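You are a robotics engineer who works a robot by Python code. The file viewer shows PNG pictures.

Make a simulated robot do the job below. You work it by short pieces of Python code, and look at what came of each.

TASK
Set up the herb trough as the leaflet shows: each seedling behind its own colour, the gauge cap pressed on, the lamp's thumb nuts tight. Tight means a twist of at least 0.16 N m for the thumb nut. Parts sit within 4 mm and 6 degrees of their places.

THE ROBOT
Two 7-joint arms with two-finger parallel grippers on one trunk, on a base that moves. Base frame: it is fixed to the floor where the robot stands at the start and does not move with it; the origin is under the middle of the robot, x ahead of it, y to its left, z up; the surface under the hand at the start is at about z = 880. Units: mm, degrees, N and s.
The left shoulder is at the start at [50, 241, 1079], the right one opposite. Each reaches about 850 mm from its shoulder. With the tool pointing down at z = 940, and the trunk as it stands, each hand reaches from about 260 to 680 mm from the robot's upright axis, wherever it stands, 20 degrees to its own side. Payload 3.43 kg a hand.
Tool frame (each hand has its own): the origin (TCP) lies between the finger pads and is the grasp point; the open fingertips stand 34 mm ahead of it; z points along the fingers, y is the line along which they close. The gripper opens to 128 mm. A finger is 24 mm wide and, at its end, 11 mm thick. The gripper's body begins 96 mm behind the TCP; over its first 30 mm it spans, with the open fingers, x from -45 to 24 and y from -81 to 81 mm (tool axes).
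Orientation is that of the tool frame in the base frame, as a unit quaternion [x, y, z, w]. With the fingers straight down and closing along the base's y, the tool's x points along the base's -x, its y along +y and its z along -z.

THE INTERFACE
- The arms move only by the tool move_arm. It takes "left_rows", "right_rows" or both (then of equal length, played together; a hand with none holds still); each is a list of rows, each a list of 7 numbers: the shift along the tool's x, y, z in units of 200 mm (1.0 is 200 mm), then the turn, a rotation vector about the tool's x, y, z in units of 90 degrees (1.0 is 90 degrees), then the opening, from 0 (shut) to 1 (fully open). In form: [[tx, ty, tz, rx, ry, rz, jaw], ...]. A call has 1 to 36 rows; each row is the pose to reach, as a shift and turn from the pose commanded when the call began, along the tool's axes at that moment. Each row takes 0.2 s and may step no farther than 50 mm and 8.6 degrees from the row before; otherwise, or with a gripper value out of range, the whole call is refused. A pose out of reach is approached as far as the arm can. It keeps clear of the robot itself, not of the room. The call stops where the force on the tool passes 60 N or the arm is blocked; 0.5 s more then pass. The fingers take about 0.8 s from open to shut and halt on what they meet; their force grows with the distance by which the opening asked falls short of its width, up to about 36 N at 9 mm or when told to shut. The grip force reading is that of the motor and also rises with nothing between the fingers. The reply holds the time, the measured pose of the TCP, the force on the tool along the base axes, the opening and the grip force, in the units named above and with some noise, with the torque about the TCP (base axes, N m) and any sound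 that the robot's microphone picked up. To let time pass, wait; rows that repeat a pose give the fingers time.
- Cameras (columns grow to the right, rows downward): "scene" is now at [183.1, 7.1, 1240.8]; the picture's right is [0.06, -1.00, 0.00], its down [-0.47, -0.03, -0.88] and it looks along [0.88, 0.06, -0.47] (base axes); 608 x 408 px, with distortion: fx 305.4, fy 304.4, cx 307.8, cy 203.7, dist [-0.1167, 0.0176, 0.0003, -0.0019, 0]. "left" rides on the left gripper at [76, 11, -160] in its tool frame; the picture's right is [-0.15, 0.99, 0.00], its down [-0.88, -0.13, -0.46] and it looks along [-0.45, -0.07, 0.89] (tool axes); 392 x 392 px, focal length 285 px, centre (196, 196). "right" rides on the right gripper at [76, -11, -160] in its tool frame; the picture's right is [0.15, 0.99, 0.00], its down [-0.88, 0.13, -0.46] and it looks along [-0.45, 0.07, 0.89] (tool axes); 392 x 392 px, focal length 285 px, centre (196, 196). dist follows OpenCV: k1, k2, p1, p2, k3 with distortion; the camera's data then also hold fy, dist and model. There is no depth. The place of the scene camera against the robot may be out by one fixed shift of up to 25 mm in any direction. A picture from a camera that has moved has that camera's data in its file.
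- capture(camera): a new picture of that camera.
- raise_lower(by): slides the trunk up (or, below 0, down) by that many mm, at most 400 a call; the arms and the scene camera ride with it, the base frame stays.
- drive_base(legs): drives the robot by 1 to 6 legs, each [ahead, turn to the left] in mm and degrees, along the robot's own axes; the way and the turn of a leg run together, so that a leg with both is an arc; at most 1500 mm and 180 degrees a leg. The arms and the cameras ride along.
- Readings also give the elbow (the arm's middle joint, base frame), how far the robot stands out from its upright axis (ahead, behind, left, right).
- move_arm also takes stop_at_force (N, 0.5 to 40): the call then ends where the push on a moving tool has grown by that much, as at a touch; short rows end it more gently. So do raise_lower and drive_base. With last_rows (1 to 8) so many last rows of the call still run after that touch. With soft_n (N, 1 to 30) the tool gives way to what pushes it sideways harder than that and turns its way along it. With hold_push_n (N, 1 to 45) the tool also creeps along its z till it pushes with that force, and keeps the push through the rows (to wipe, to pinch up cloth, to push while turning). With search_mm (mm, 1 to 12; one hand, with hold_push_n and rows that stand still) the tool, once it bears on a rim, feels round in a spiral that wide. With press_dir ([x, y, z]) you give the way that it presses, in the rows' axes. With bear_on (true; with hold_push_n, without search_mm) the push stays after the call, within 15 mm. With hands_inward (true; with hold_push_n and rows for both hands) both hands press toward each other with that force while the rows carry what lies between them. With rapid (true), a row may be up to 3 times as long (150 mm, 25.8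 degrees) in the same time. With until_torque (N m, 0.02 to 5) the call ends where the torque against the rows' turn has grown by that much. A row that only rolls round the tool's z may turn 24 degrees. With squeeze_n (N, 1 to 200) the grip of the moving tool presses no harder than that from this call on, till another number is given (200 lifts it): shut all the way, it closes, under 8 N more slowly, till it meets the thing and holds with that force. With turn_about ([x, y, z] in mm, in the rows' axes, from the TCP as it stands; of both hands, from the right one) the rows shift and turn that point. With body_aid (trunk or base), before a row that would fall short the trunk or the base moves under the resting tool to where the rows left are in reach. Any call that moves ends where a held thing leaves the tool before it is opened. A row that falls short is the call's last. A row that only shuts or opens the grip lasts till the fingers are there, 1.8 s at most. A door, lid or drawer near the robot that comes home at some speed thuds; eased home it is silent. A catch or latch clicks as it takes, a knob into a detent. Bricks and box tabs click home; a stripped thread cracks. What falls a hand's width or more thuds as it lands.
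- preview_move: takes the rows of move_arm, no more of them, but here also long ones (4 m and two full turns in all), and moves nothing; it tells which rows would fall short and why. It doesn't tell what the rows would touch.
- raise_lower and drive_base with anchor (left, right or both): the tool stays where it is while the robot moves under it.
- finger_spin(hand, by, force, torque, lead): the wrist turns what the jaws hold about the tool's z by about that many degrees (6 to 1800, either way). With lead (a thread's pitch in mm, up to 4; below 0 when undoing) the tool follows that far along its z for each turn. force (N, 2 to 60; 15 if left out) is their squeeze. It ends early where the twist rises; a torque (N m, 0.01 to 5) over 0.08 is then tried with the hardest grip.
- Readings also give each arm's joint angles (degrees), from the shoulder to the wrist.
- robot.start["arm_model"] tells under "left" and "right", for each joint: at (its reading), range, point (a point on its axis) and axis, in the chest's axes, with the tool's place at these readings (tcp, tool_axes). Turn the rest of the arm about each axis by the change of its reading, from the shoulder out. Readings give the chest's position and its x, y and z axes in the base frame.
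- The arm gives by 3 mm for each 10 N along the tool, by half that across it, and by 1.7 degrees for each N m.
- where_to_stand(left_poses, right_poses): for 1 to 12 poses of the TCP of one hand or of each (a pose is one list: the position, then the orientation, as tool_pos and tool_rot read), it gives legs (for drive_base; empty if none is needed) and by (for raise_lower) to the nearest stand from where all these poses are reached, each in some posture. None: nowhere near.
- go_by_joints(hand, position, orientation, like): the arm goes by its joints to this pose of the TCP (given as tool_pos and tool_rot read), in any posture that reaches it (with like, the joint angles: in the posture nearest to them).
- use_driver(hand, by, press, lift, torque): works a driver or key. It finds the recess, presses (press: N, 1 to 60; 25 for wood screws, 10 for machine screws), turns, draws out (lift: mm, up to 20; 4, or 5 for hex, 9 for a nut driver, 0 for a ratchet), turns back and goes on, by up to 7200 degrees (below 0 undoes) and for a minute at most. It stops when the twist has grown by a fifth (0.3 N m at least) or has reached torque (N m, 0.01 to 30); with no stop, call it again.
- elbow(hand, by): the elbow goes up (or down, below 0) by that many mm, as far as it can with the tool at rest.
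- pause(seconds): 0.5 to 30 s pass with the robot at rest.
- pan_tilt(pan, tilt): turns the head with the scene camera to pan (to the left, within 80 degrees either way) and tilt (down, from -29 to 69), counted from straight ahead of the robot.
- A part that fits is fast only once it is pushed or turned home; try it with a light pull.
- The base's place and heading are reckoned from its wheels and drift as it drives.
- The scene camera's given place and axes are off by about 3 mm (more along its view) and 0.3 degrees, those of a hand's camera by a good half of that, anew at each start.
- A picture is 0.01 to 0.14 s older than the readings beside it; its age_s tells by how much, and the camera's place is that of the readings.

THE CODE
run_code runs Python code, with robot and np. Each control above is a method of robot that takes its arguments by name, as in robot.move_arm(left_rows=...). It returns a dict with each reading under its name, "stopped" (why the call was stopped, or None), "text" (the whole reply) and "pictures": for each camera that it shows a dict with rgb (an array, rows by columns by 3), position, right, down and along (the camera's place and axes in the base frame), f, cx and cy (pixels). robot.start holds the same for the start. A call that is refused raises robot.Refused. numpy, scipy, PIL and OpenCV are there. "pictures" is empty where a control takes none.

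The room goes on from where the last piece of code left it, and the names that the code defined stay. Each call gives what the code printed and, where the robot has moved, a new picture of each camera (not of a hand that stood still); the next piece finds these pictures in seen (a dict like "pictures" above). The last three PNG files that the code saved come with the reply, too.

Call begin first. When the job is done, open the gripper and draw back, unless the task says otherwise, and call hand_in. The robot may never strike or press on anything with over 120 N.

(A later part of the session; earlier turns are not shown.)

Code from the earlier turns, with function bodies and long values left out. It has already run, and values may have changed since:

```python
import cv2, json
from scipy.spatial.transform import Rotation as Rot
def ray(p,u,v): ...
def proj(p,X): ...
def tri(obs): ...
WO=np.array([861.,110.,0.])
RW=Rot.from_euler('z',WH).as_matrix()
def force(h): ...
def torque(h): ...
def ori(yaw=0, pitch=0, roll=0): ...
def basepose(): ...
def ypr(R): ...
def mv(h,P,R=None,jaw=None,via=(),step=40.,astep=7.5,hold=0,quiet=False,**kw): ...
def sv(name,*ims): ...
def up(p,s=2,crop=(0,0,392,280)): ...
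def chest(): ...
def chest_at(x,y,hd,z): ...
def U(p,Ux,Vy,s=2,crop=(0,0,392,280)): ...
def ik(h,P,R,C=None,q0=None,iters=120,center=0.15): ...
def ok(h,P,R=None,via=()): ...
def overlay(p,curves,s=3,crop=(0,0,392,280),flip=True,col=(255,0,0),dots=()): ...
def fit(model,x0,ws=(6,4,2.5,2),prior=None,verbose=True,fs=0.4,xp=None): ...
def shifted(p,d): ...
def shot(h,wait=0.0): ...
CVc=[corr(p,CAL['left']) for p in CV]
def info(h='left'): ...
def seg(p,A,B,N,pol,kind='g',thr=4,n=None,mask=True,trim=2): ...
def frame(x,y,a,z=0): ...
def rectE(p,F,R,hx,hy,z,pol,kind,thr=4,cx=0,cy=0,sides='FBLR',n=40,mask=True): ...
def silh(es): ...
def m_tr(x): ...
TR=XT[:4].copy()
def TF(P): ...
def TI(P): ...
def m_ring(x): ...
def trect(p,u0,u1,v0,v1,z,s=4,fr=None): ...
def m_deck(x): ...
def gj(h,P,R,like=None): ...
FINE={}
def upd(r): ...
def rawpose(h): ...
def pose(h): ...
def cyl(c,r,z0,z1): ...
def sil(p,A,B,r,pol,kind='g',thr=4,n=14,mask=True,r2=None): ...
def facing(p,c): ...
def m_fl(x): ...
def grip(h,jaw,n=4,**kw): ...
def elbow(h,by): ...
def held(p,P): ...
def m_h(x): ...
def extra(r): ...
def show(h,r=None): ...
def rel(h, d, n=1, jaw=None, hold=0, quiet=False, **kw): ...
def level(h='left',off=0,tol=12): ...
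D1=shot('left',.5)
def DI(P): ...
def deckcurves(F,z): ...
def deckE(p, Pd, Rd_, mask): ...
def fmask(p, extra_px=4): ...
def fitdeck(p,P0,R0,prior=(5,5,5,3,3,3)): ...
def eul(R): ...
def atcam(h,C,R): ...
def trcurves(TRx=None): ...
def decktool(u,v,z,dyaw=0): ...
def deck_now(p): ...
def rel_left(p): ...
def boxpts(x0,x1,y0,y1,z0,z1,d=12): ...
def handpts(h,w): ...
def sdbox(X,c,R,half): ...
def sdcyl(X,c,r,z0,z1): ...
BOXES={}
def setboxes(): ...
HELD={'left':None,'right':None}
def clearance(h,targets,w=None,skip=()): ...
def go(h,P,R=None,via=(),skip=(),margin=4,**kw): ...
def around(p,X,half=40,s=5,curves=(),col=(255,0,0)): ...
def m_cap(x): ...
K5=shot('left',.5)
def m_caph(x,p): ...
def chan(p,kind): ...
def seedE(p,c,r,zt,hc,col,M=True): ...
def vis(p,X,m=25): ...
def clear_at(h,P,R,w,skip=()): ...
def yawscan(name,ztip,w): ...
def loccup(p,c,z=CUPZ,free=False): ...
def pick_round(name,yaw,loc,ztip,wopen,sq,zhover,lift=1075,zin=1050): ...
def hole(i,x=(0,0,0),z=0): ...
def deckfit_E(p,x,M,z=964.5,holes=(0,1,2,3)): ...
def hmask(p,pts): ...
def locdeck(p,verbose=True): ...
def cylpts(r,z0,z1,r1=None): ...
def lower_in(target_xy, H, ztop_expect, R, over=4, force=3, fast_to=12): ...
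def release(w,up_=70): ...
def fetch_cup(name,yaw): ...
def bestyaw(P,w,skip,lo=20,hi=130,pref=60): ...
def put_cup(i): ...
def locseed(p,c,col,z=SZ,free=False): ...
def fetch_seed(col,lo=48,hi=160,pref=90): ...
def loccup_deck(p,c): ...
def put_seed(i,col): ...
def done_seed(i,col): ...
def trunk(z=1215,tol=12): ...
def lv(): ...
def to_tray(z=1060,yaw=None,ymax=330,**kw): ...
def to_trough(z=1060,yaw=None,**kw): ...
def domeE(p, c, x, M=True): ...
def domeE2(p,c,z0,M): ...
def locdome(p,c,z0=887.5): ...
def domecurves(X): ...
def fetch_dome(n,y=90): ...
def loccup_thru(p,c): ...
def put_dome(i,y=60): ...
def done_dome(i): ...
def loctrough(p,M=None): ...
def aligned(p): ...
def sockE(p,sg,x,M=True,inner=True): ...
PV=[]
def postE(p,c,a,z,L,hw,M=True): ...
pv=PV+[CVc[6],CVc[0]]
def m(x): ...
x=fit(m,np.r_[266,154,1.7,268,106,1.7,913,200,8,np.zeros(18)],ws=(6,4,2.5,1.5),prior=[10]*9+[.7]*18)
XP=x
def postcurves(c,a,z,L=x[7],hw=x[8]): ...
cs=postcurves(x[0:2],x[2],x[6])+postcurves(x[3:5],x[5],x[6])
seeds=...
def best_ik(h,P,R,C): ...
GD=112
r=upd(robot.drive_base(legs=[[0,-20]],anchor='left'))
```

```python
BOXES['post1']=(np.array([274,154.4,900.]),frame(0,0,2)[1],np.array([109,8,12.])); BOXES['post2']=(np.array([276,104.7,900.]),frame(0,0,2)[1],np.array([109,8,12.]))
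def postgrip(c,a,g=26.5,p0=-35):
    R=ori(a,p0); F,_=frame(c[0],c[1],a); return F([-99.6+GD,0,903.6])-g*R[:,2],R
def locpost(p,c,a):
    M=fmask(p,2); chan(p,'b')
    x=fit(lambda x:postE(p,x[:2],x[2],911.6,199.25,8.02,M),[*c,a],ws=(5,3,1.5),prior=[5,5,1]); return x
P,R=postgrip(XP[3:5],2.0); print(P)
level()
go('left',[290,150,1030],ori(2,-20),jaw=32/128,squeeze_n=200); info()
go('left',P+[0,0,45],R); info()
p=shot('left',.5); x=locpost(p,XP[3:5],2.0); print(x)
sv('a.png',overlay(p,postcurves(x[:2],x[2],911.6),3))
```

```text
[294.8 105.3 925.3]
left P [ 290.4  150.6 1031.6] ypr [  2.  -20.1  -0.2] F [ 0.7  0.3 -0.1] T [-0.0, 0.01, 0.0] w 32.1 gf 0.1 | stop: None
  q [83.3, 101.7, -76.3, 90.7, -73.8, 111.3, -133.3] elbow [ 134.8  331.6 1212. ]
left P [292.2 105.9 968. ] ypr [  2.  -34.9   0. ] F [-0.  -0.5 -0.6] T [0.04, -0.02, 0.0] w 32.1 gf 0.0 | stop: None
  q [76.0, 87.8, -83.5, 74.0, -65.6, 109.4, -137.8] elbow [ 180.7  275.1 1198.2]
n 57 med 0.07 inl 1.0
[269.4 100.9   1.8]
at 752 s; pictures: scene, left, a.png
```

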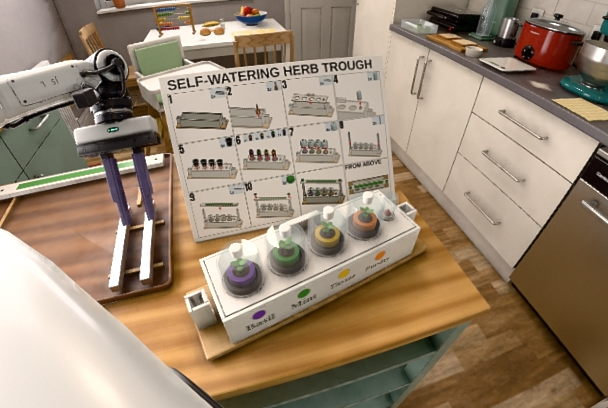

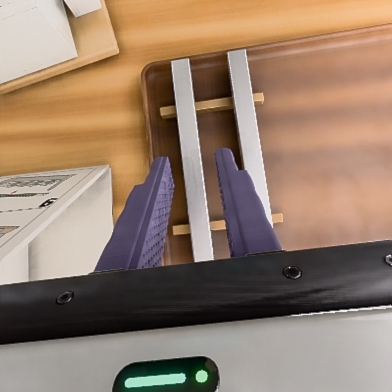

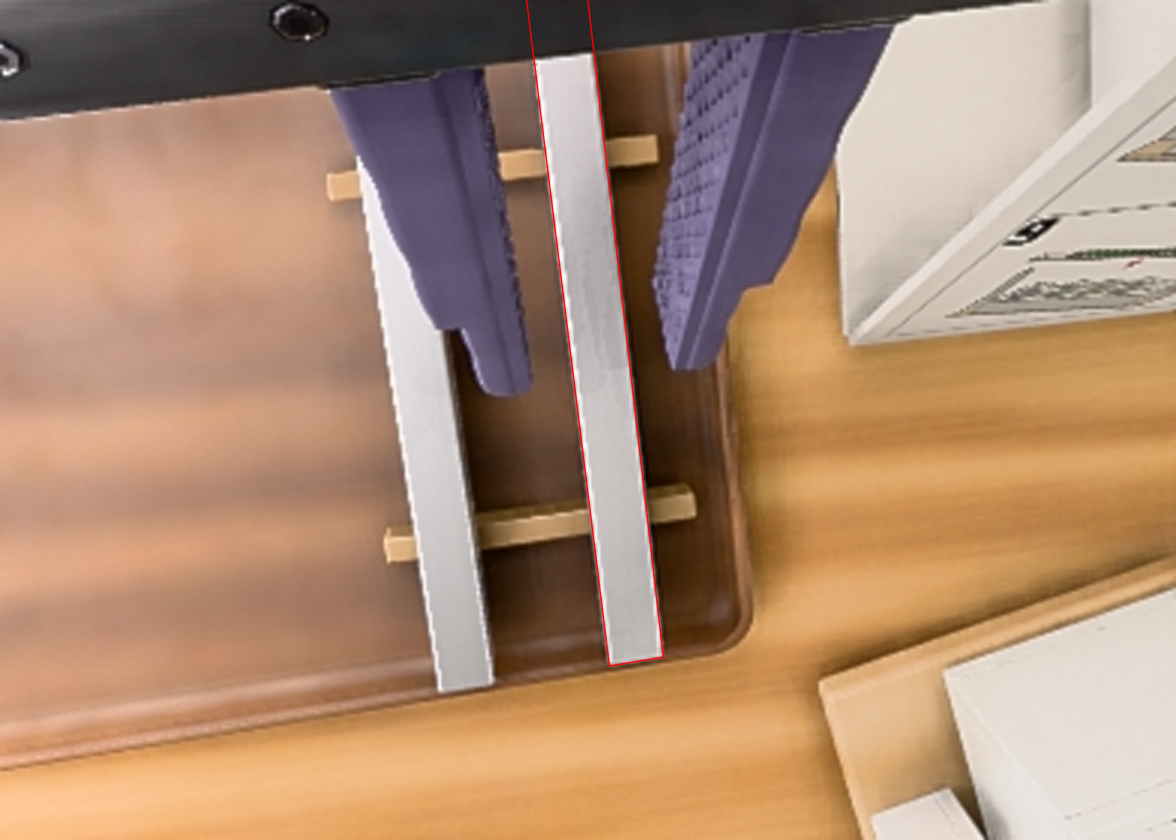

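```python
def pick_post(name,x):
    P,R=postgrip(x[:2],x[2])
    go('left',P+[0,0,18],R,skip=('post1','post2','table'),step=10,quiet=True)
    p=shot('left',.5); x=locpost(p,x[:2],x[2]); P,R=postgrip(x[:2],x[2]); print(x)
    r=mv('left',P,R,step=3,stop_at_force=4)
    p=shot('left',.5); x=locpost(p,x[:2],x[2]); Pt,Rt=p['tool']; Fp,Rp_=frame(x[0],x[1],x[2])
    Hb=Rt.T@(Fp([-99.6,0,903.6])-Pt); print('post foot in tool',Hb,'axes',(Rt.T@Rp_).round(3).tolist())
    assert abs(Hb[1])<2.5
    grip('left',0.0,4)
    rel('left',[0,0,15],3,quiet=True); rel('left',[0,0,70],3); BOXES.pop(name)
    return Hb,Rt.T@Rp_,p,shot('left',.5)
Hb,HR,p,h=pick_post('post2',x)
def heldpostE(p,Hb,HR,M):
    Pt,Rt=p['tool']; R=Rt@HR; F=lambda P: np.array(P,float)@R.T+Pt+Rt@Hb
    return [seg(p,F([1,s*8.02,8]),F([100,s*8.02,8]),R@[0,s,0],-1,'b',5,n=40,mask=M) for s in(1,-1)]+[seg(p,F([0,-8,8]),F([0,8,8]),R@[-1,0,0],-1,'b',4,n=8,mask=M)]
def heldpostcurves(p,Hb,HR):
    Pt,Rt=p['tool']; R=Rt@HR; F=lambda P: np.array(P,float)@R.T+Pt+Rt@Hb
    return [F([[110,8,8],[0,8,8],[0,-8,8],[110,-8,8]])]
def fit_heldpost(p,Hb,HR):
    M=fmask(p,2); G=Hb+HR@[GD,0,0]; G[1]=0
    def mk(x):
        R=Rot.from_rotvec(np.radians([0,x[2],0])).as_matrix()@HR@Rot.from_rotvec(np.radians([0,0,x[1]])).as_matrix(); return G+[0,x[0],0]-R@[GD+x[3],0,0],R
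    x=fit(lambda x:heldpostE(p,*mk(x),M),[0,0,0,0],ws=(3,2,1.5),prior=[1,1,.3,.5]); print('held post',x.round(2).tolist()); return mk(x)
Hb,HR=fit_heldpost(h,Hb,HR); print(Hb,force('left'),torque('left'))
sv('a.png',overlay(h,heldpostcurves(h,Hb,HR),4,(130,0,260,200)))
```

```text
n 57 med 0.1 inl 1.0
[269.8 101.5   1.8]
left P [296.  102.4 925.1] ypr [  1.6 -35.3   0.1] F [-0.2  0.6  0.1] T [-0.02, 0.05, 0.0] w 32.1 gf 0.1 | stop: None
n 55 med 0.1 inl 1.0
post foot in tool [91.4 -1.1 91.1] axes [[-0.816, 0.004, 0.578], [0.006, 1.0, 0.002], [-0.578, 0.005, -0.816]]
left P [295.9 102.1 925.2] ypr [  1.5 -35.3   0.1] F [-0.6 -0.7 -0.3] T [0.0, -0.01, 0.01] w 15.0 gf 35.9 | stop: None
left P [ 296.6  102.6 1009.1] ypr [  1.6 -35.3   0.2] F [0.1 0.7 0.1] T [0.04, -0.01, 0.03] w 15.0 gf 35.7 | stop: None
n 86 med 0.1 inl 1.0
held post [-0.04, -0.08, 0.06, 0.12]
[91.5 -0.5 91.1] [ 0.4 -0.3 -0.8] [-0.  -0.1  0. ]
at 762 s; pictures: scene, left, a.png
```

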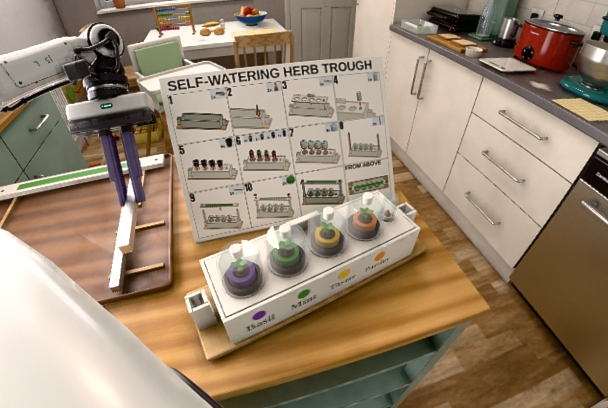

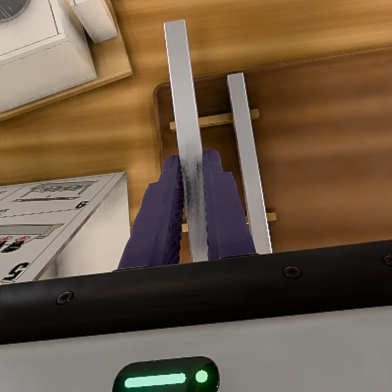

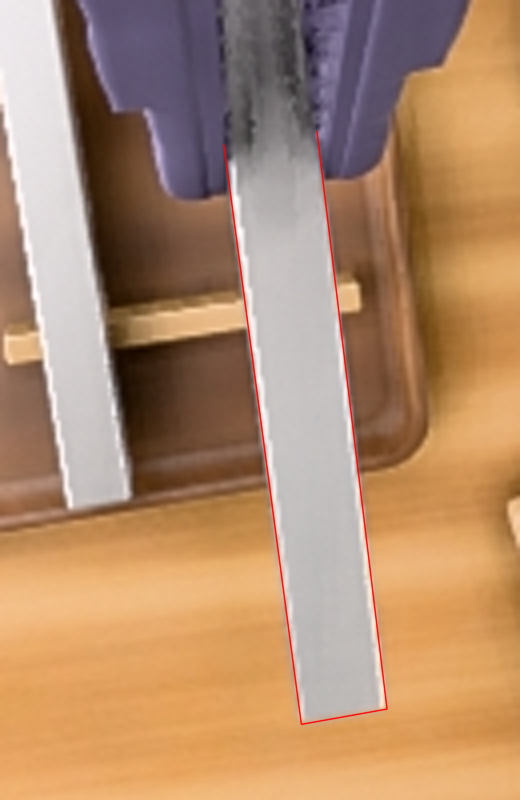

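```python
HELD['left']=boxpts(0,218,-8,8,-8,8,8)@HR.T+Hb
def posttool(foot,yaw=None):
    yaw=TR[2] if yaw is None else yaw
    Rpost=frame(0,0,yaw)[1]@np.array([[0,0,-1],[0,1,0],[1,0,0.]])   # columns: axis up, lateral, face toward the camera
    R=Rpost@HR.T; return np.array(foot,float)-R@Hb,R
Pf,Rf_=posttool(TF([0,-187.6,985])); print(Pf,ypr(Rf_))
level(off=-5,tol=4); info()
go('left',[250,45,1045],ori(2,-20),margin=8); info()
go('left',[225,0,1135],ori(5,-10),margin=8); info()
go('left',[175,-320,1155],ori(10,5),margin=8); info()
print(ok('left',Pf,Rf_,via=[([160,-360,1160],ori(12,35))]),clearance('left',[([160,-360,1160],ori(12,35)),(Pf,Rf_)]))
```

```text
[ 142.7 -363.3 1112.3] [12.4 54.8  0.4]
  q [104.5, 87.0, -106.1, 73.0, -65.2, 115.4, -135.8] elbow [ 183.6  272.  1207.7]
Traceback (most recent call last):
  File "code102", line 9, in <module>
    go('left',[250,45,1045],ori(2,-20),margin=8); info()
    ~~^^^^^^^^^^^^^^^^^^^^^^^^^^^^^^^^^^^^^^^^^^
  File "code57", line 50, in go
    if c and min(c.values())<margin: raise RuntimeError('too near: '+str(c))
                                     ^^^^^^^^^^^^^^^^^^^^^^^^^^^^^^^^^^^^^^^
RuntimeError: too near: {'leaflet': -3.9}
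at 762 s; pictures: scene
```

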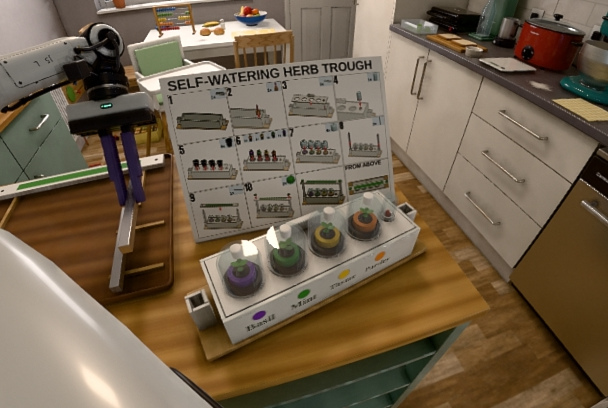

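```python
go('left',[235,105,1040],ori(2,-15),margin=8); trunk(1222,8); level(tol=5); info()
go('left',[215,25,1066],ori(2,-5),margin=8); level(tol=5); info()
go('left',[222,-25,1085],ori(0,-5),margin=6); info()
```

```text
near {'leaflet': 17.4}
left P [ 234.6  105.3 1041.1] ypr [  2.4 -14.7  -0.3] F [ 0.9 -0.4 -1.1] T [-0.02, 0.05, 0.01] w 15.0 gf 35.7 | stop: None
  q [99.8, 105.0, -88.7, 110.6, -75.0, 107.9, -116.9] elbow [ 121.7  344.5 1214.4]
   near {'leaflet': 19.3}
left P [ 214.4   24.9 1065.9] ypr [ 2.  -4.7  0.2] F [-0.1  0.3 -1.1] T [0.02, 0.01, 0.01] w 15.0 gf 35.7 | stop: None
  q [100.5, 94.5, -83.8, 121.0, -77.3, 105.5, -97.6] elbow [ 160.3  307.1 1218.3]
   near {'d0': 10.4, 'leaflet': 12.2, 'trough': 17.0}
left P [ 221.7  -26.3 1084.5] ypr [ 0.2 -5.2  0.1] F [-0.2  0.1 -0.3] T [-0.03, 0.01, 0.04] w 15.0 gf 36.1 | stop: None
  q [100.4, 83.7, -82.0, 114.4, -75.9, 106.7, -94.6] elbow [ 188.6  257.7 1232.8]
at 767 s; pictures: scene, right, left
```

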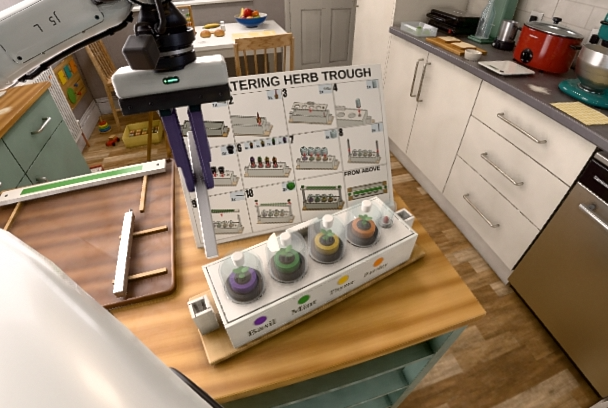

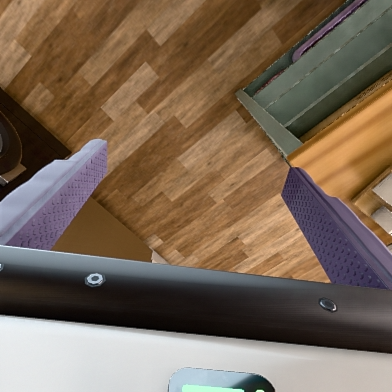

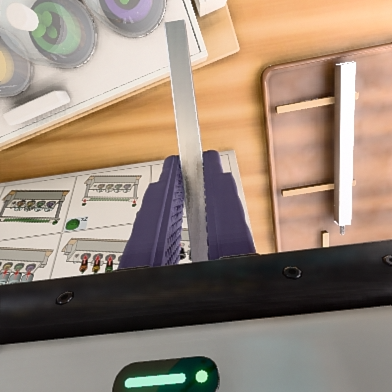

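```python
def shiftworld(d):
    # things are seen shifted by d: move the work frame so that stored places hold again
    global WO
    WO=WO+RW@np.r_[d[0],d[1],0]; FINE.clear()
p=shot('left',.5); x=loctrough(p,hmask(p,HELD['left'])); print(x,fit.inl,fit.n)
sv('a.png',overlay(p,trcurves(),2))
go('left',[226,-32,1142],ori(0,-5),margin=6); info()
go('left',[195,-310,1155],ori(10,5),margin=8); info()
p=shot('left',.5); x2=loctrough(p,hmask(p,HELD['left'])); print(x2,fit.inl,fit.n)
sv('b.png',overlay(p,trcurves(),2))
```

```text
[-0.  -1.4 -0.  -0. ] 1.0 30
   near {'d0': 9.2, 'leaflet': 14.8}
left P [ 225.1  -31.5 1141.8] ypr [-0.3 -5.   0.1] F [-0.5 -0.8 -0.6] T [-0.02, -0.01, 0.04] w 15.0 gf 35.9 | stop: None
  q [104.9, 78.6, -76.8, 108.5, -72.0, 115.6, -93.2] elbow [ 201.9  235.1 1245.8]
   near {'k2': 15.6, 'k3': 15.8}
left P [ 196.6 -310.  1156. ] ypr [9.9 4.9 0.1] F [-0.2 -0.2 -0.8] T [-0.02, -0.03, -0.01] w 15.0 gf 36.7 | stop: None
  q [110.0, 27.7, -91.7, 69.7, -80.7, 104.4, -76.2] elbow [ 182.  -24. 1317.]
[-0.4 -1.6 -0.1  0.1] 0.96875 96
at 771 s; pictures: scene, left, a.png, b.png
```

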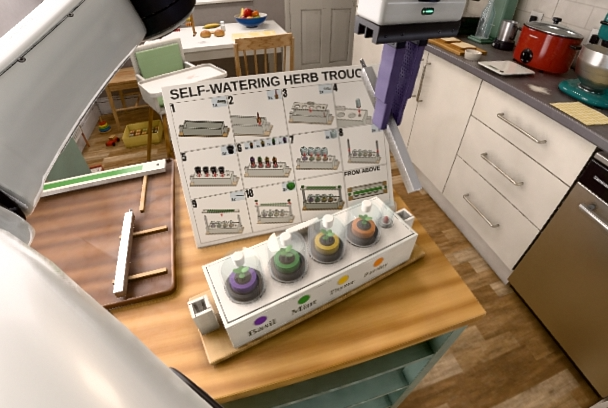

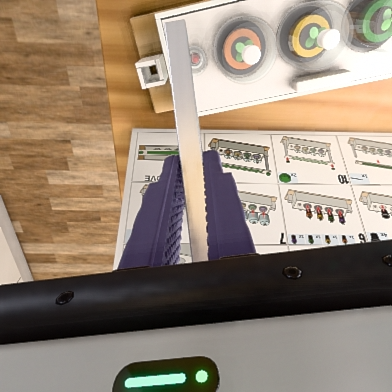

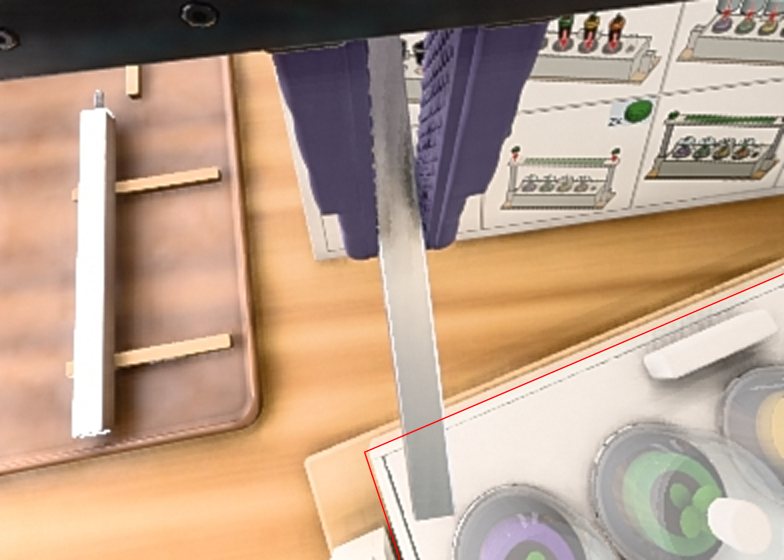

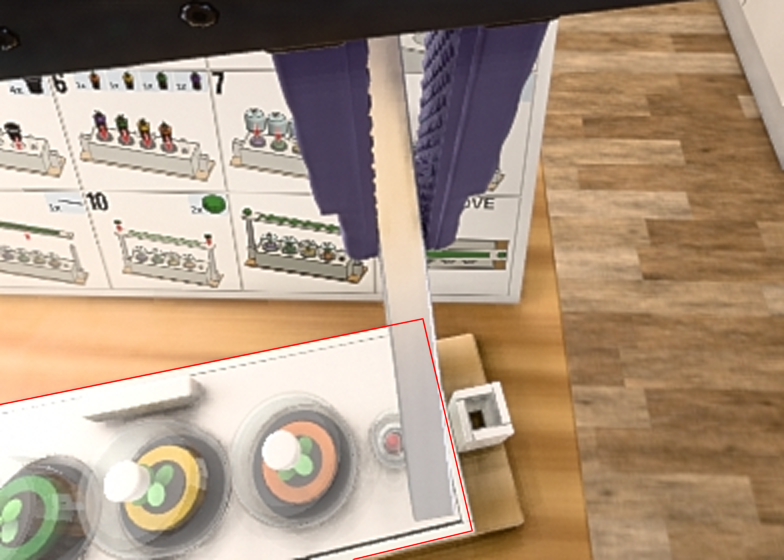

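```python
go('right',[-270,-540,1160],ori(-60,0),quiet=True)
TR[:2]=TF([-0.3,-1.5,0])[:2]; setboxes()
Pf,Rf_=posttool(TF([0.3,-187.6,1010]))
go('left',Pf,Rf_,via=[([170,-360,1160],ori(12,35))],margin=6); info()
Pf,Rf_=posttool(TF([0.3,-187.6,962]))
go('left',Pf,Rf_,step=12,margin=3); info()
p=shot('left',.5); Hb,HR=fit_heldpost(p,Hb,HR)
def sockcurves(sg,x=(0,0,0)):
    F,R=frame(*TR[:3]); return [F([[x[0]+a*s,sg*187.6+x[1]+b*s,951.5+x[2]] for a,b in((-1,-1),(1,-1),(1,1),(-1,1),(-1,-1))]) for s in(13.9,9.1)]
sv('a.png',overlay(p,heldpostcurves(p,Hb,HR)+sockcurves(-1)+trcurves(),6,(110,0,290,130)))
```

```text
left P [ 143.7 -364.9 1137.4] ypr [12.8 54.8  0.2] F [-0.4  0.2  0.5] T [0.01, -0.02, 0.01] w 15.0 gf 36.1 | stop: None
  q [118.2, -5.6, -122.0, 70.4, -93.4, 105.5, -53.3] elbow [  50.8 -136.2 1358.9]
   near {'sockets': 6.0, 'trough': 13.6}
left P [ 143.8 -363.2 1089.6] ypr [12.7 54.8  0.3] F [ 0.5 -0.   0.2] T [0.02, 0.03, -0.03] w 15.0 gf 36.3 | stop: None
  q [113.5, -6.2, -124.0, 71.6, -95.1, 103.2, -48.7] elbow [  58.5 -144.5 1333. ]
n 44 med 0.17 inl 0.86
held post [-0.04, -0.5, 0.05, 0.08]
at 776 s; pictures: scene, right, left, a.png
```

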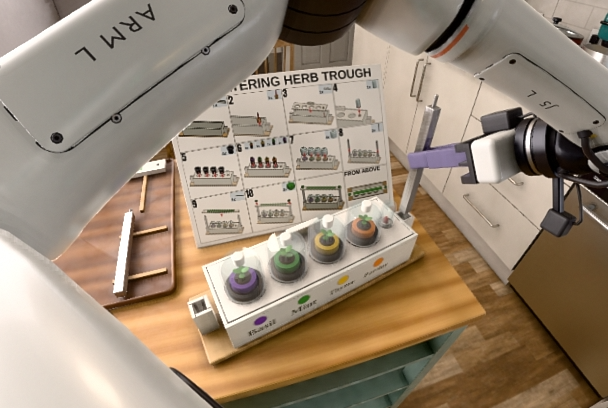

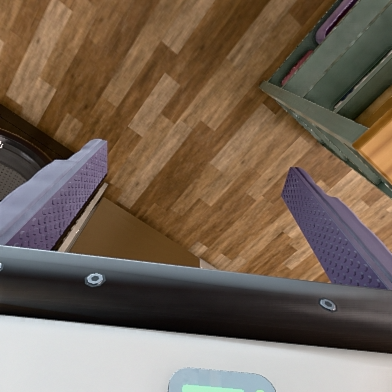

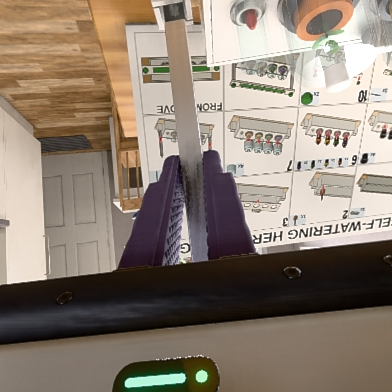

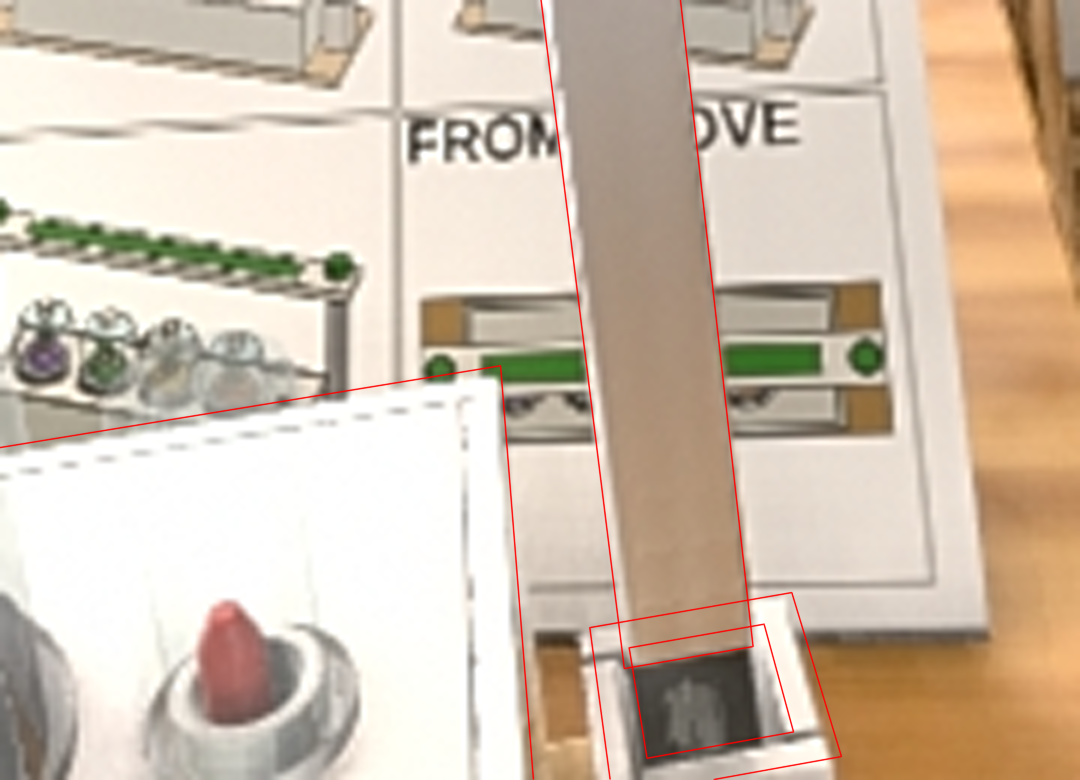

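```python
def postmask(p):
    M=fmask(p,2).copy(); pts=np.array([[a,b,c] for a in(0,120) for b in(-8,8) for c in(-8,8)])@HR.T+Hb
    cv2.fillConvexPoly(M,cv2.convexHull(proj(p,held(p,pts)).round().astype(np.int32)),0); return cv2.erode(M,np.ones((3,3),np.uint8))
def locsock(p,sg):
    M=postmask(p); F,R=frame(*TR[:3])
    def mod(x):
        k=dict(cx=0.3+x[0],cy=sg*187.6+x[1],n=10,mask=M)
        return rectE(p,F,R,9.1,9.1,951.5,1,'g',8,sides='F'+('L' if (p['position']-TF([0,sg*187.6,0]))@R[:,1]>0 else 'R'),**k)+rectE(p,F,R,13.9,13.9,951.5,-1,'b',8,sides='R' if sg<0 else 'L',**k)
    x=fit(mod,[0,0],ws=(3,2,1.5),prior=[3,3]); return x
def foot_err(p,sg):
    x=locsock(p,sg); f=TI(held(p,Hb)); e=f[:2]-[0.3+x[0],sg*187.6+x[1]]
    Rr=p['tool'][1]@HR; print('socket shift',x.round(2).tolist(),'foot-socket',e.round(2).tolist(),'z',f[2].round(1),'lean',(Rr[:,0]@frame(*TR[:3])[1]*57.3).round(1)[:2],'yaw',round(np.degrees(np.arctan2(-Rr[0,1],Rr[1,1]))-TR[2],1)); return e,f[2],x
e,z,x=foot_err(p,-1); Rk=frame(*TR[:3])[1]
rel('left',Rk@[-e[0],-e[1],954.5-z],3,hold=2,stop_at_force=3)
p=shot('left',.5); e,z,x=foot_err(p,-1); s=shot('scene')
sv('a.png',overlay(p,heldpostcurves(p,Hb,HR)+sockcurves(-1,[0.3+x[0],x[1],0]),12,(140,0,210,60)),around(s,TF([-10,-187.6,965]),30,12))
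```

```text
n 27 med 0.11 inl 0.7
socket shift [-1.71, 1.48] foot-socket [2.3, 0.92] z 962.3 lean [ 0.1 -0.4] yaw 0.2
left P [ 141.1 -365.6 1081.9] ypr [12.5 54.7  0.4] F [-0.8  0.1 -1.1] T [0.01, 0.04, -0.03] w 15.0 gf 36.1 | stop: None
n 25 med 0.13 inl 0.84
socket shift [-2.42, 1.14] foot-socket [0.14, -0.49] z 954.5 lean [ 0.1 -0.5] yaw 0.1
at 778 s; pictures: scene, left, a.png
```

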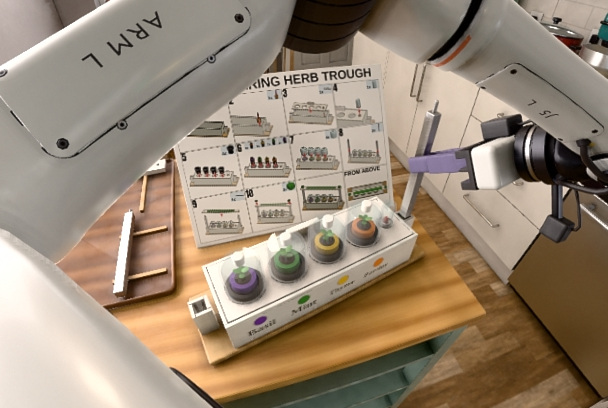

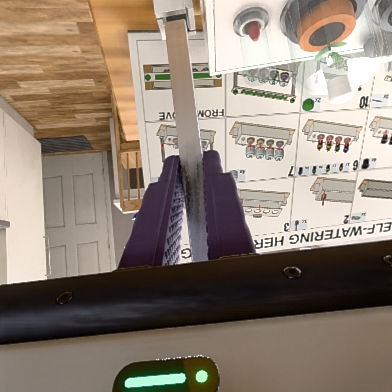

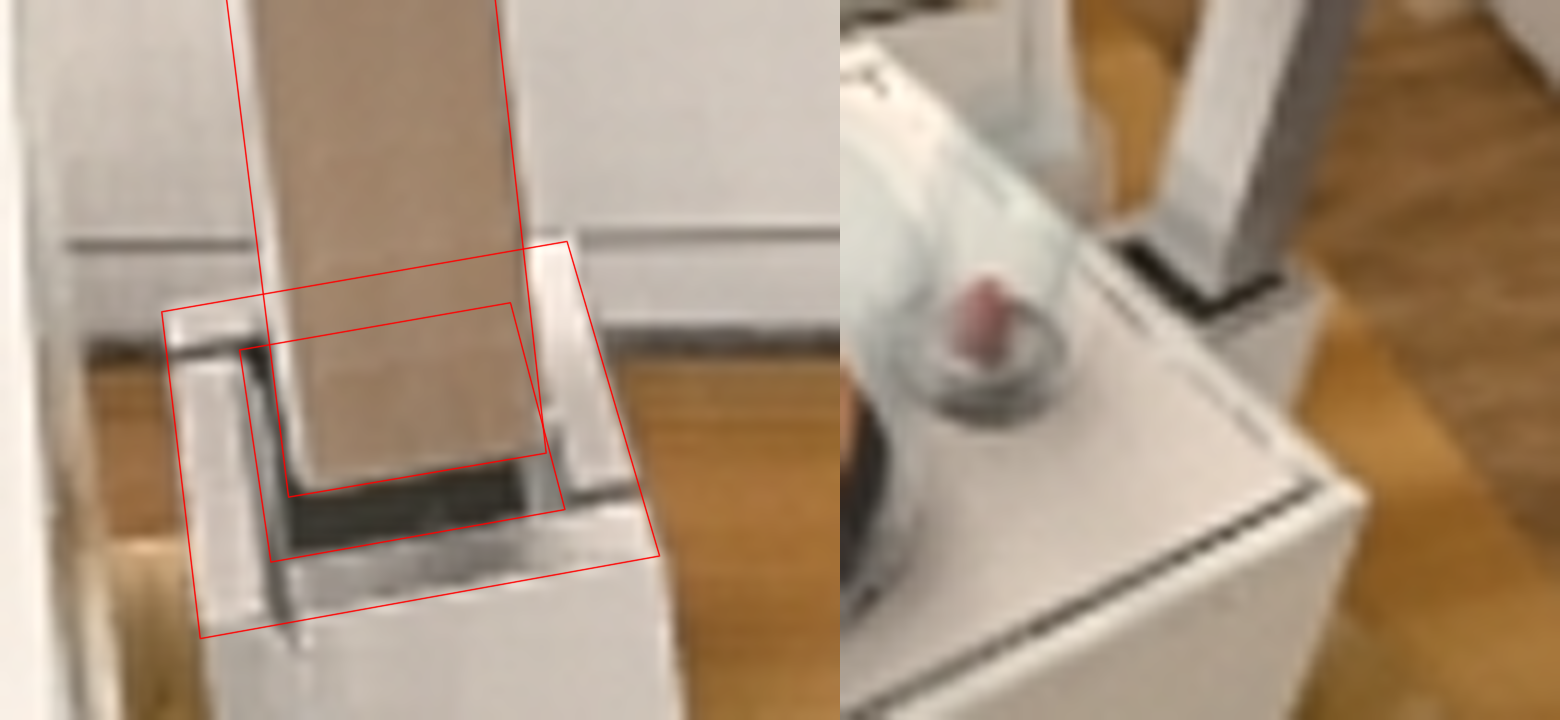

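```python
rel('left',Rk@[0,0.3,-14],10,stop_at_force=4)
p=shot('left',.5); print(TI(held(p,Hb)),force('left')@Rk,torque('left').round(2).tolist())
sv('a.png',overlay(p,[],12,(140,0,210,60)),around(shot('scene'),TF([-10,-187.6,965]),30,12))
```

```text
left P [ 141.1 -364.1 1068.7] ypr [12.5 54.9  0.3] F [ 0.8 -0.7 -1.2] T [-0.01, -0.05, -0.03] w 15.0 gf 35.7 | stop: None
[  -1.2 -185.8  941.2] [ 0.8 -0.6  0.2] [0.0, -0.11, -0.01]
at 780 s; pictures: scene, left, a.png
```

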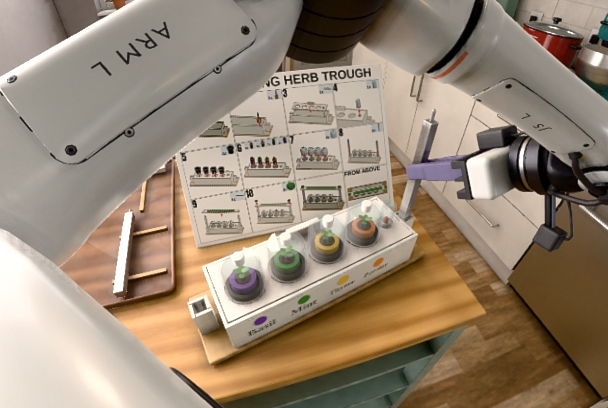

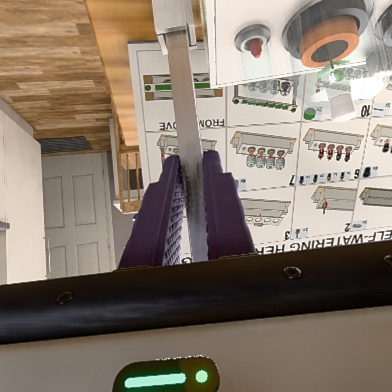

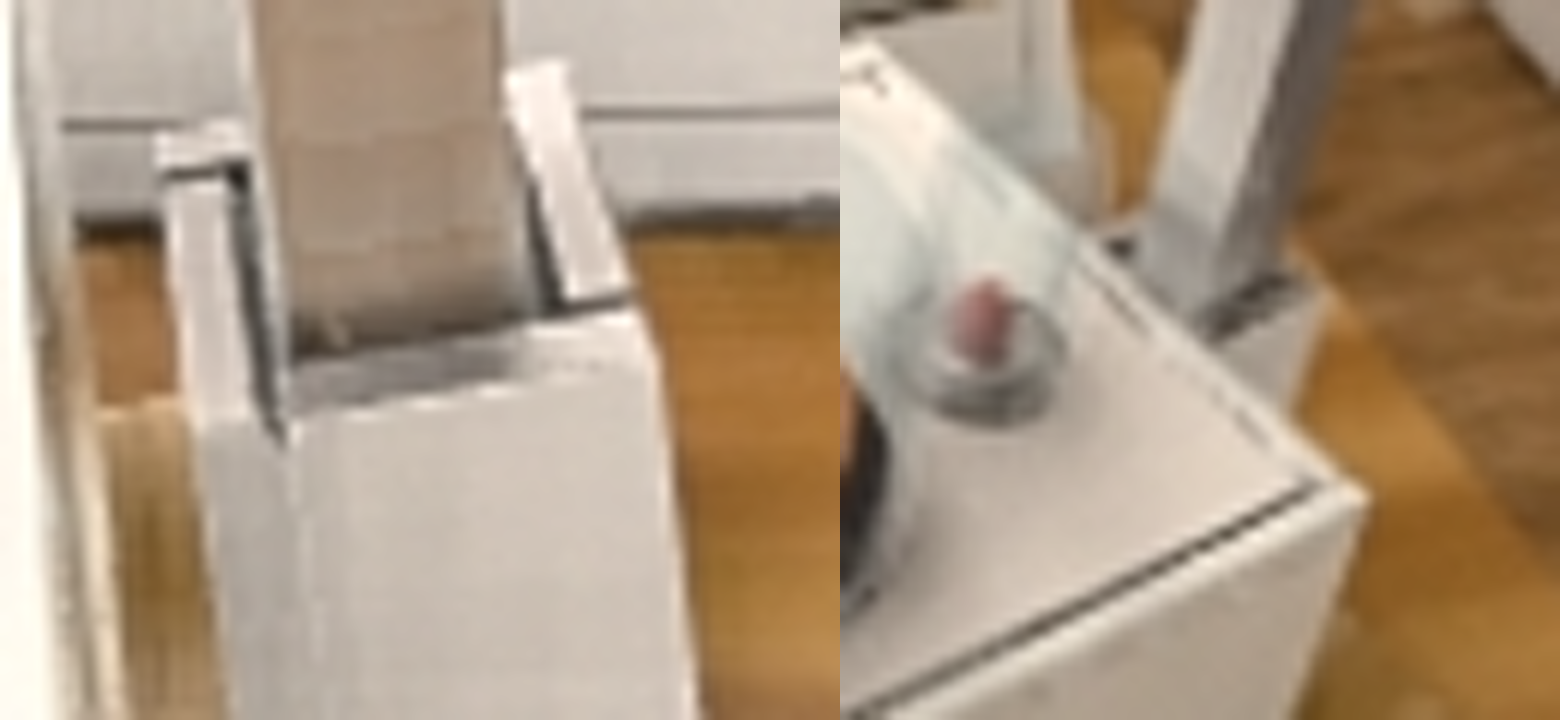

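```python
H_=HELD['left']; HELD['left']=None; P,R=pose('left'); print(clearance('left',[(P+[0,0,-50],R)],w=28)); HELD['left']=H_
rel('left',Rk@[0.4,0,-54],22,stop_at_force=6)
p=shot('left',.5); print(TI(held(p,Hb)),force('left')@Rk,torque('left').round(2).tolist())
sv('a.png',overlay(p,[],5,(120,0,280,180)),around(shot('scene'),TF([-10,-187.6,1000]),60,7))
```

```text
{'gcap': 9.9}
left P [ 141.  -365.3 1024.5] ypr [13. 55. -0.] F [0.9 0.4 0.4] T [-0.0, 0.01, -0.02] w 15.0 gf 35.7 | stop: stopped in row 21 (left hand): the force on the tool changed by as much as was asked
[  -1.5 -187.3  897.1] [ 0.  -0.5  0.4] [-0.02, -0.0, 0.01]
at 785 s; pictures: scene, left, a.png
```

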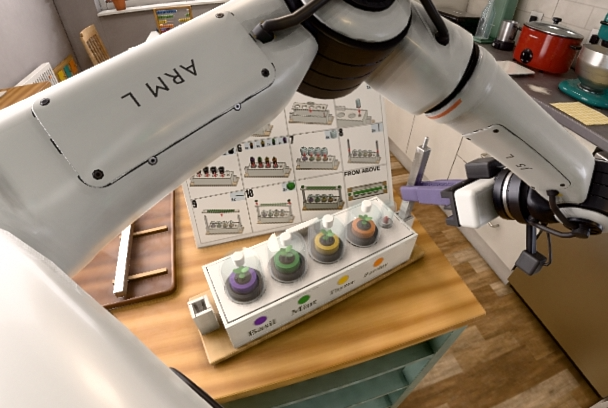

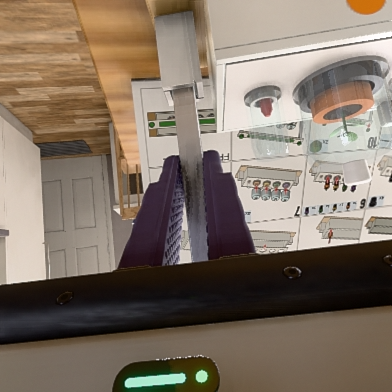

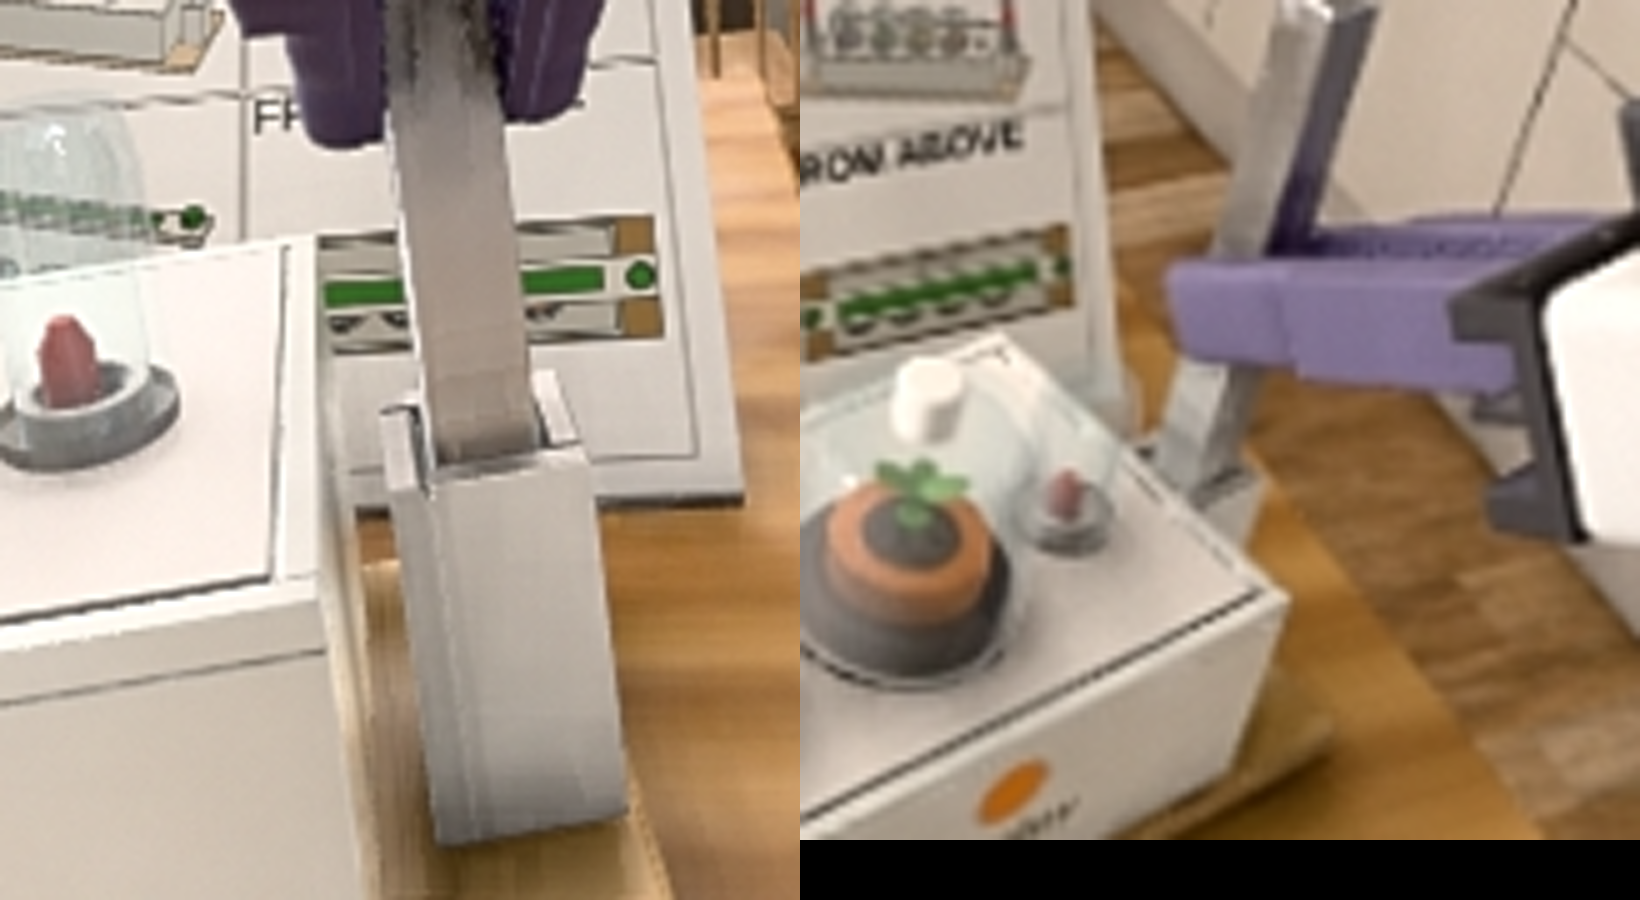

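```python
def onplane(p,u,v,P0,N):
    o,d=ray(p,u,v); return o+d*((np.array(P0)-o)@N)/(d@N)
for uv in((440,843),(627,812),(430,487),(585,464)): print(TI(onplane(*U(p,*uv,5,(120,0,280,180)),TF([-15,0,0]),Rk[:,0])))
rel('left',[0,0,-3],3,hold=3); P,R=pose('left'); print(TI(P+R@Hb))
rel('left',[0,0,3],2,hold=1,quiet=True)
```

```text
[ -15.  -174.4  896.9]
[ -15.  -201.5  896.6]
[ -15.  -179.5  950.7]
[ -15.  -201.1  950.5]
left P [ 140.9 -365.8 1023.5] ypr [12.3 55.   0.3] F [-0.5  0.2  4.9] T [0.01, -0.07, 0.04] w 15.0 gf 35.9 | stop: None
[  -1.7 -187.4  896.1]
at 787 s; pictures: scene
```

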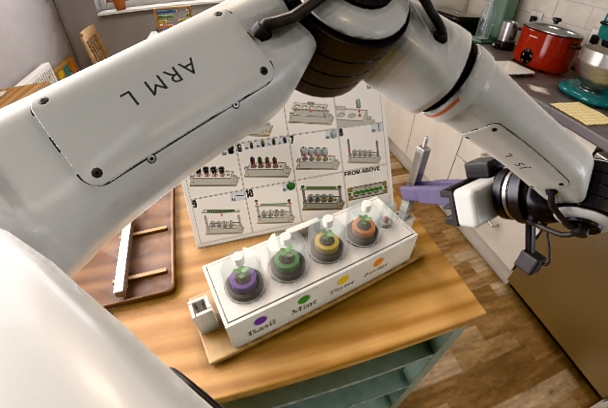

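```python
def leave_post(sg):
    grip('left',27/128,3); HELD['left']=None
    P,R=pose('left'); rel('left',-R[:,2]*65,6,stop_at_force=4)
    BOXES['upright%+d'%sg]=(TF([0,sg*187.6,1005]),frame(*TR[:3])[1],np.array([10,10,110.]))
    rel('left',[0,0,90],3)
    return shot('left',.5)
p=leave_post(-1); info()
sv('a.png',up(p,2.5))
```

```text
left P [ 142.3 -365.4 1022.5] ypr [11.9 54.7  0.6] F [ 0.4 -0.2  0.2] T [-0.0, 0.02, 0.03] w 26.9 gf 0.1 | stop: None
left P [  90.  -377.1 1061.3] ypr [12.  54.7  0.6] F [-0.2  0.1  0.4] T [0.01, 0.01, 0.04] w 26.9 gf 0.1 | stop: None
left P [  90.6 -376.5 1151.5] ypr [12.  54.6  0.6] F [ 0.6  0.2 -0.6] T [0.03, -0.01, 0.04] w 26.9 gf 0.1 | stop: None
  q [118.3, -12.0, -118.0, 66.0, -91.5, 110.3, -52.7] elbow [  20.5 -150.9 1354.9]
at 793 s; pictures: scene, left, a.png
```

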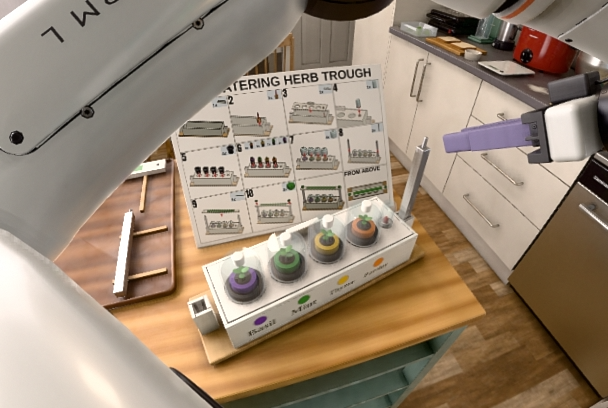

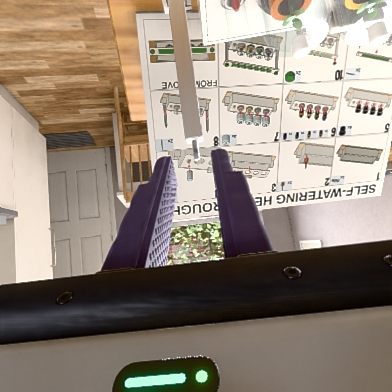

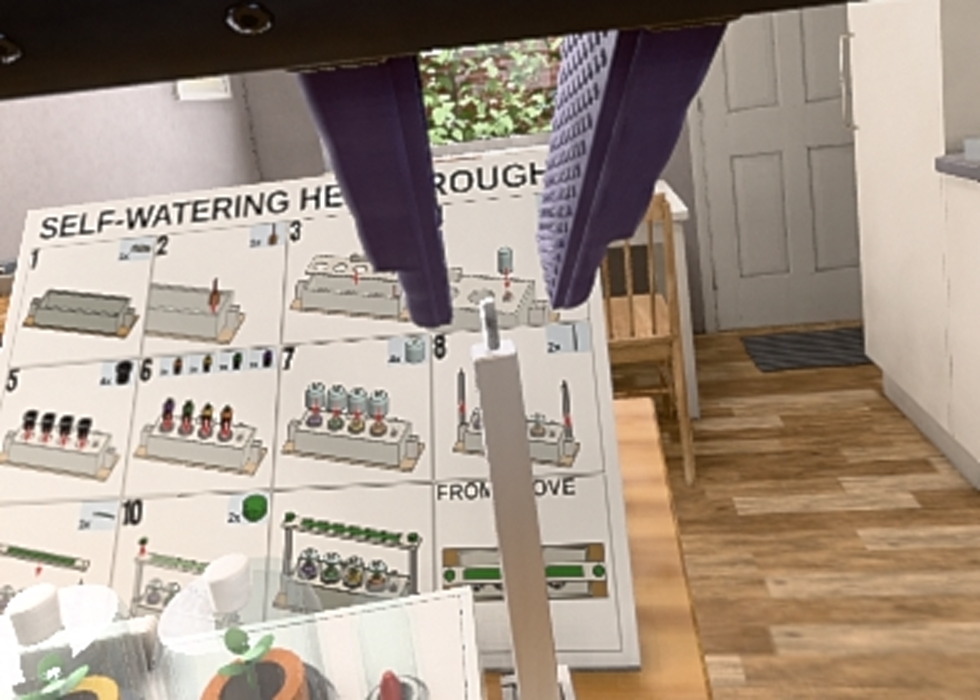

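```python
go('left',[125,-290,1165],ori(12,15),margin=8); info()
go('left',[205,-60,1110],ori(30,0),margin=8); info(); level()
go('left',[205,20,1070],ori(45,0),margin=8,jaw=1.0,quiet=True); level()
go('left',[250,160,1060],ori(60,0),margin=8,quiet=True); info()
LV_=[]
for P,R in [([480,210,1020],ori(60,0,-15)),([470,300,1040],ori(10,20)),([470,400,1020],ori(85,10,-20))]:
    go('left',P,R,quiet=True); LV_.append(shot('left',.5)); info()
sv('a.png',up(LV_[0]),up(LV_[1])); sv('b.png',up(LV_[2]))
```

```text
left P [ 122.2 -289.2 1165. ] ypr [12.  14.9  0. ] F [-0.2 -0.4 -0.4] T [0.0, -0.03, 0.02] w 26.9 gf 0.1 | stop: None
  q [124.5, 23.4, -106.8, 87.1, -71.4, 98.2, -58.2] elbow [ 154.6  -16.7 1384. ]
left P [ 205.9  -59.4 1108.7] ypr [30.3 -0.1 -0.1] F [0.1 0.2 0.9] T [-0.02, 0.02, 0.01] w 26.9 gf 0.0 | stop: None
  q [128.8, 76.2, -109.4, 116.8, -73.7, 102.2, -57.2] elbow [ 200.6  232.5 1277.7]
  q [83.2, 118.3, -71.1, 118.9, -80.7, 99.7, -66.4] elbow [  59.9  386.2 1244.4]
  q [83.1, 100.4, -80.2, 69.6, -88.0, 78.1, -98.7] elbow [ 139.2  328.6 1229.6]
  q [80.5, 110.0, -77.6, 76.2, -97.4, 76.7, -151.0] elbow [ 101.6  365.  1239.8]
  q [85.4, 113.0, -85.8, 65.6, -98.0, 70.8, -91.0] elbow [  85.8  369.5 1232.9]
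at 808 s; pictures: scene, left, a.png, b.png
```

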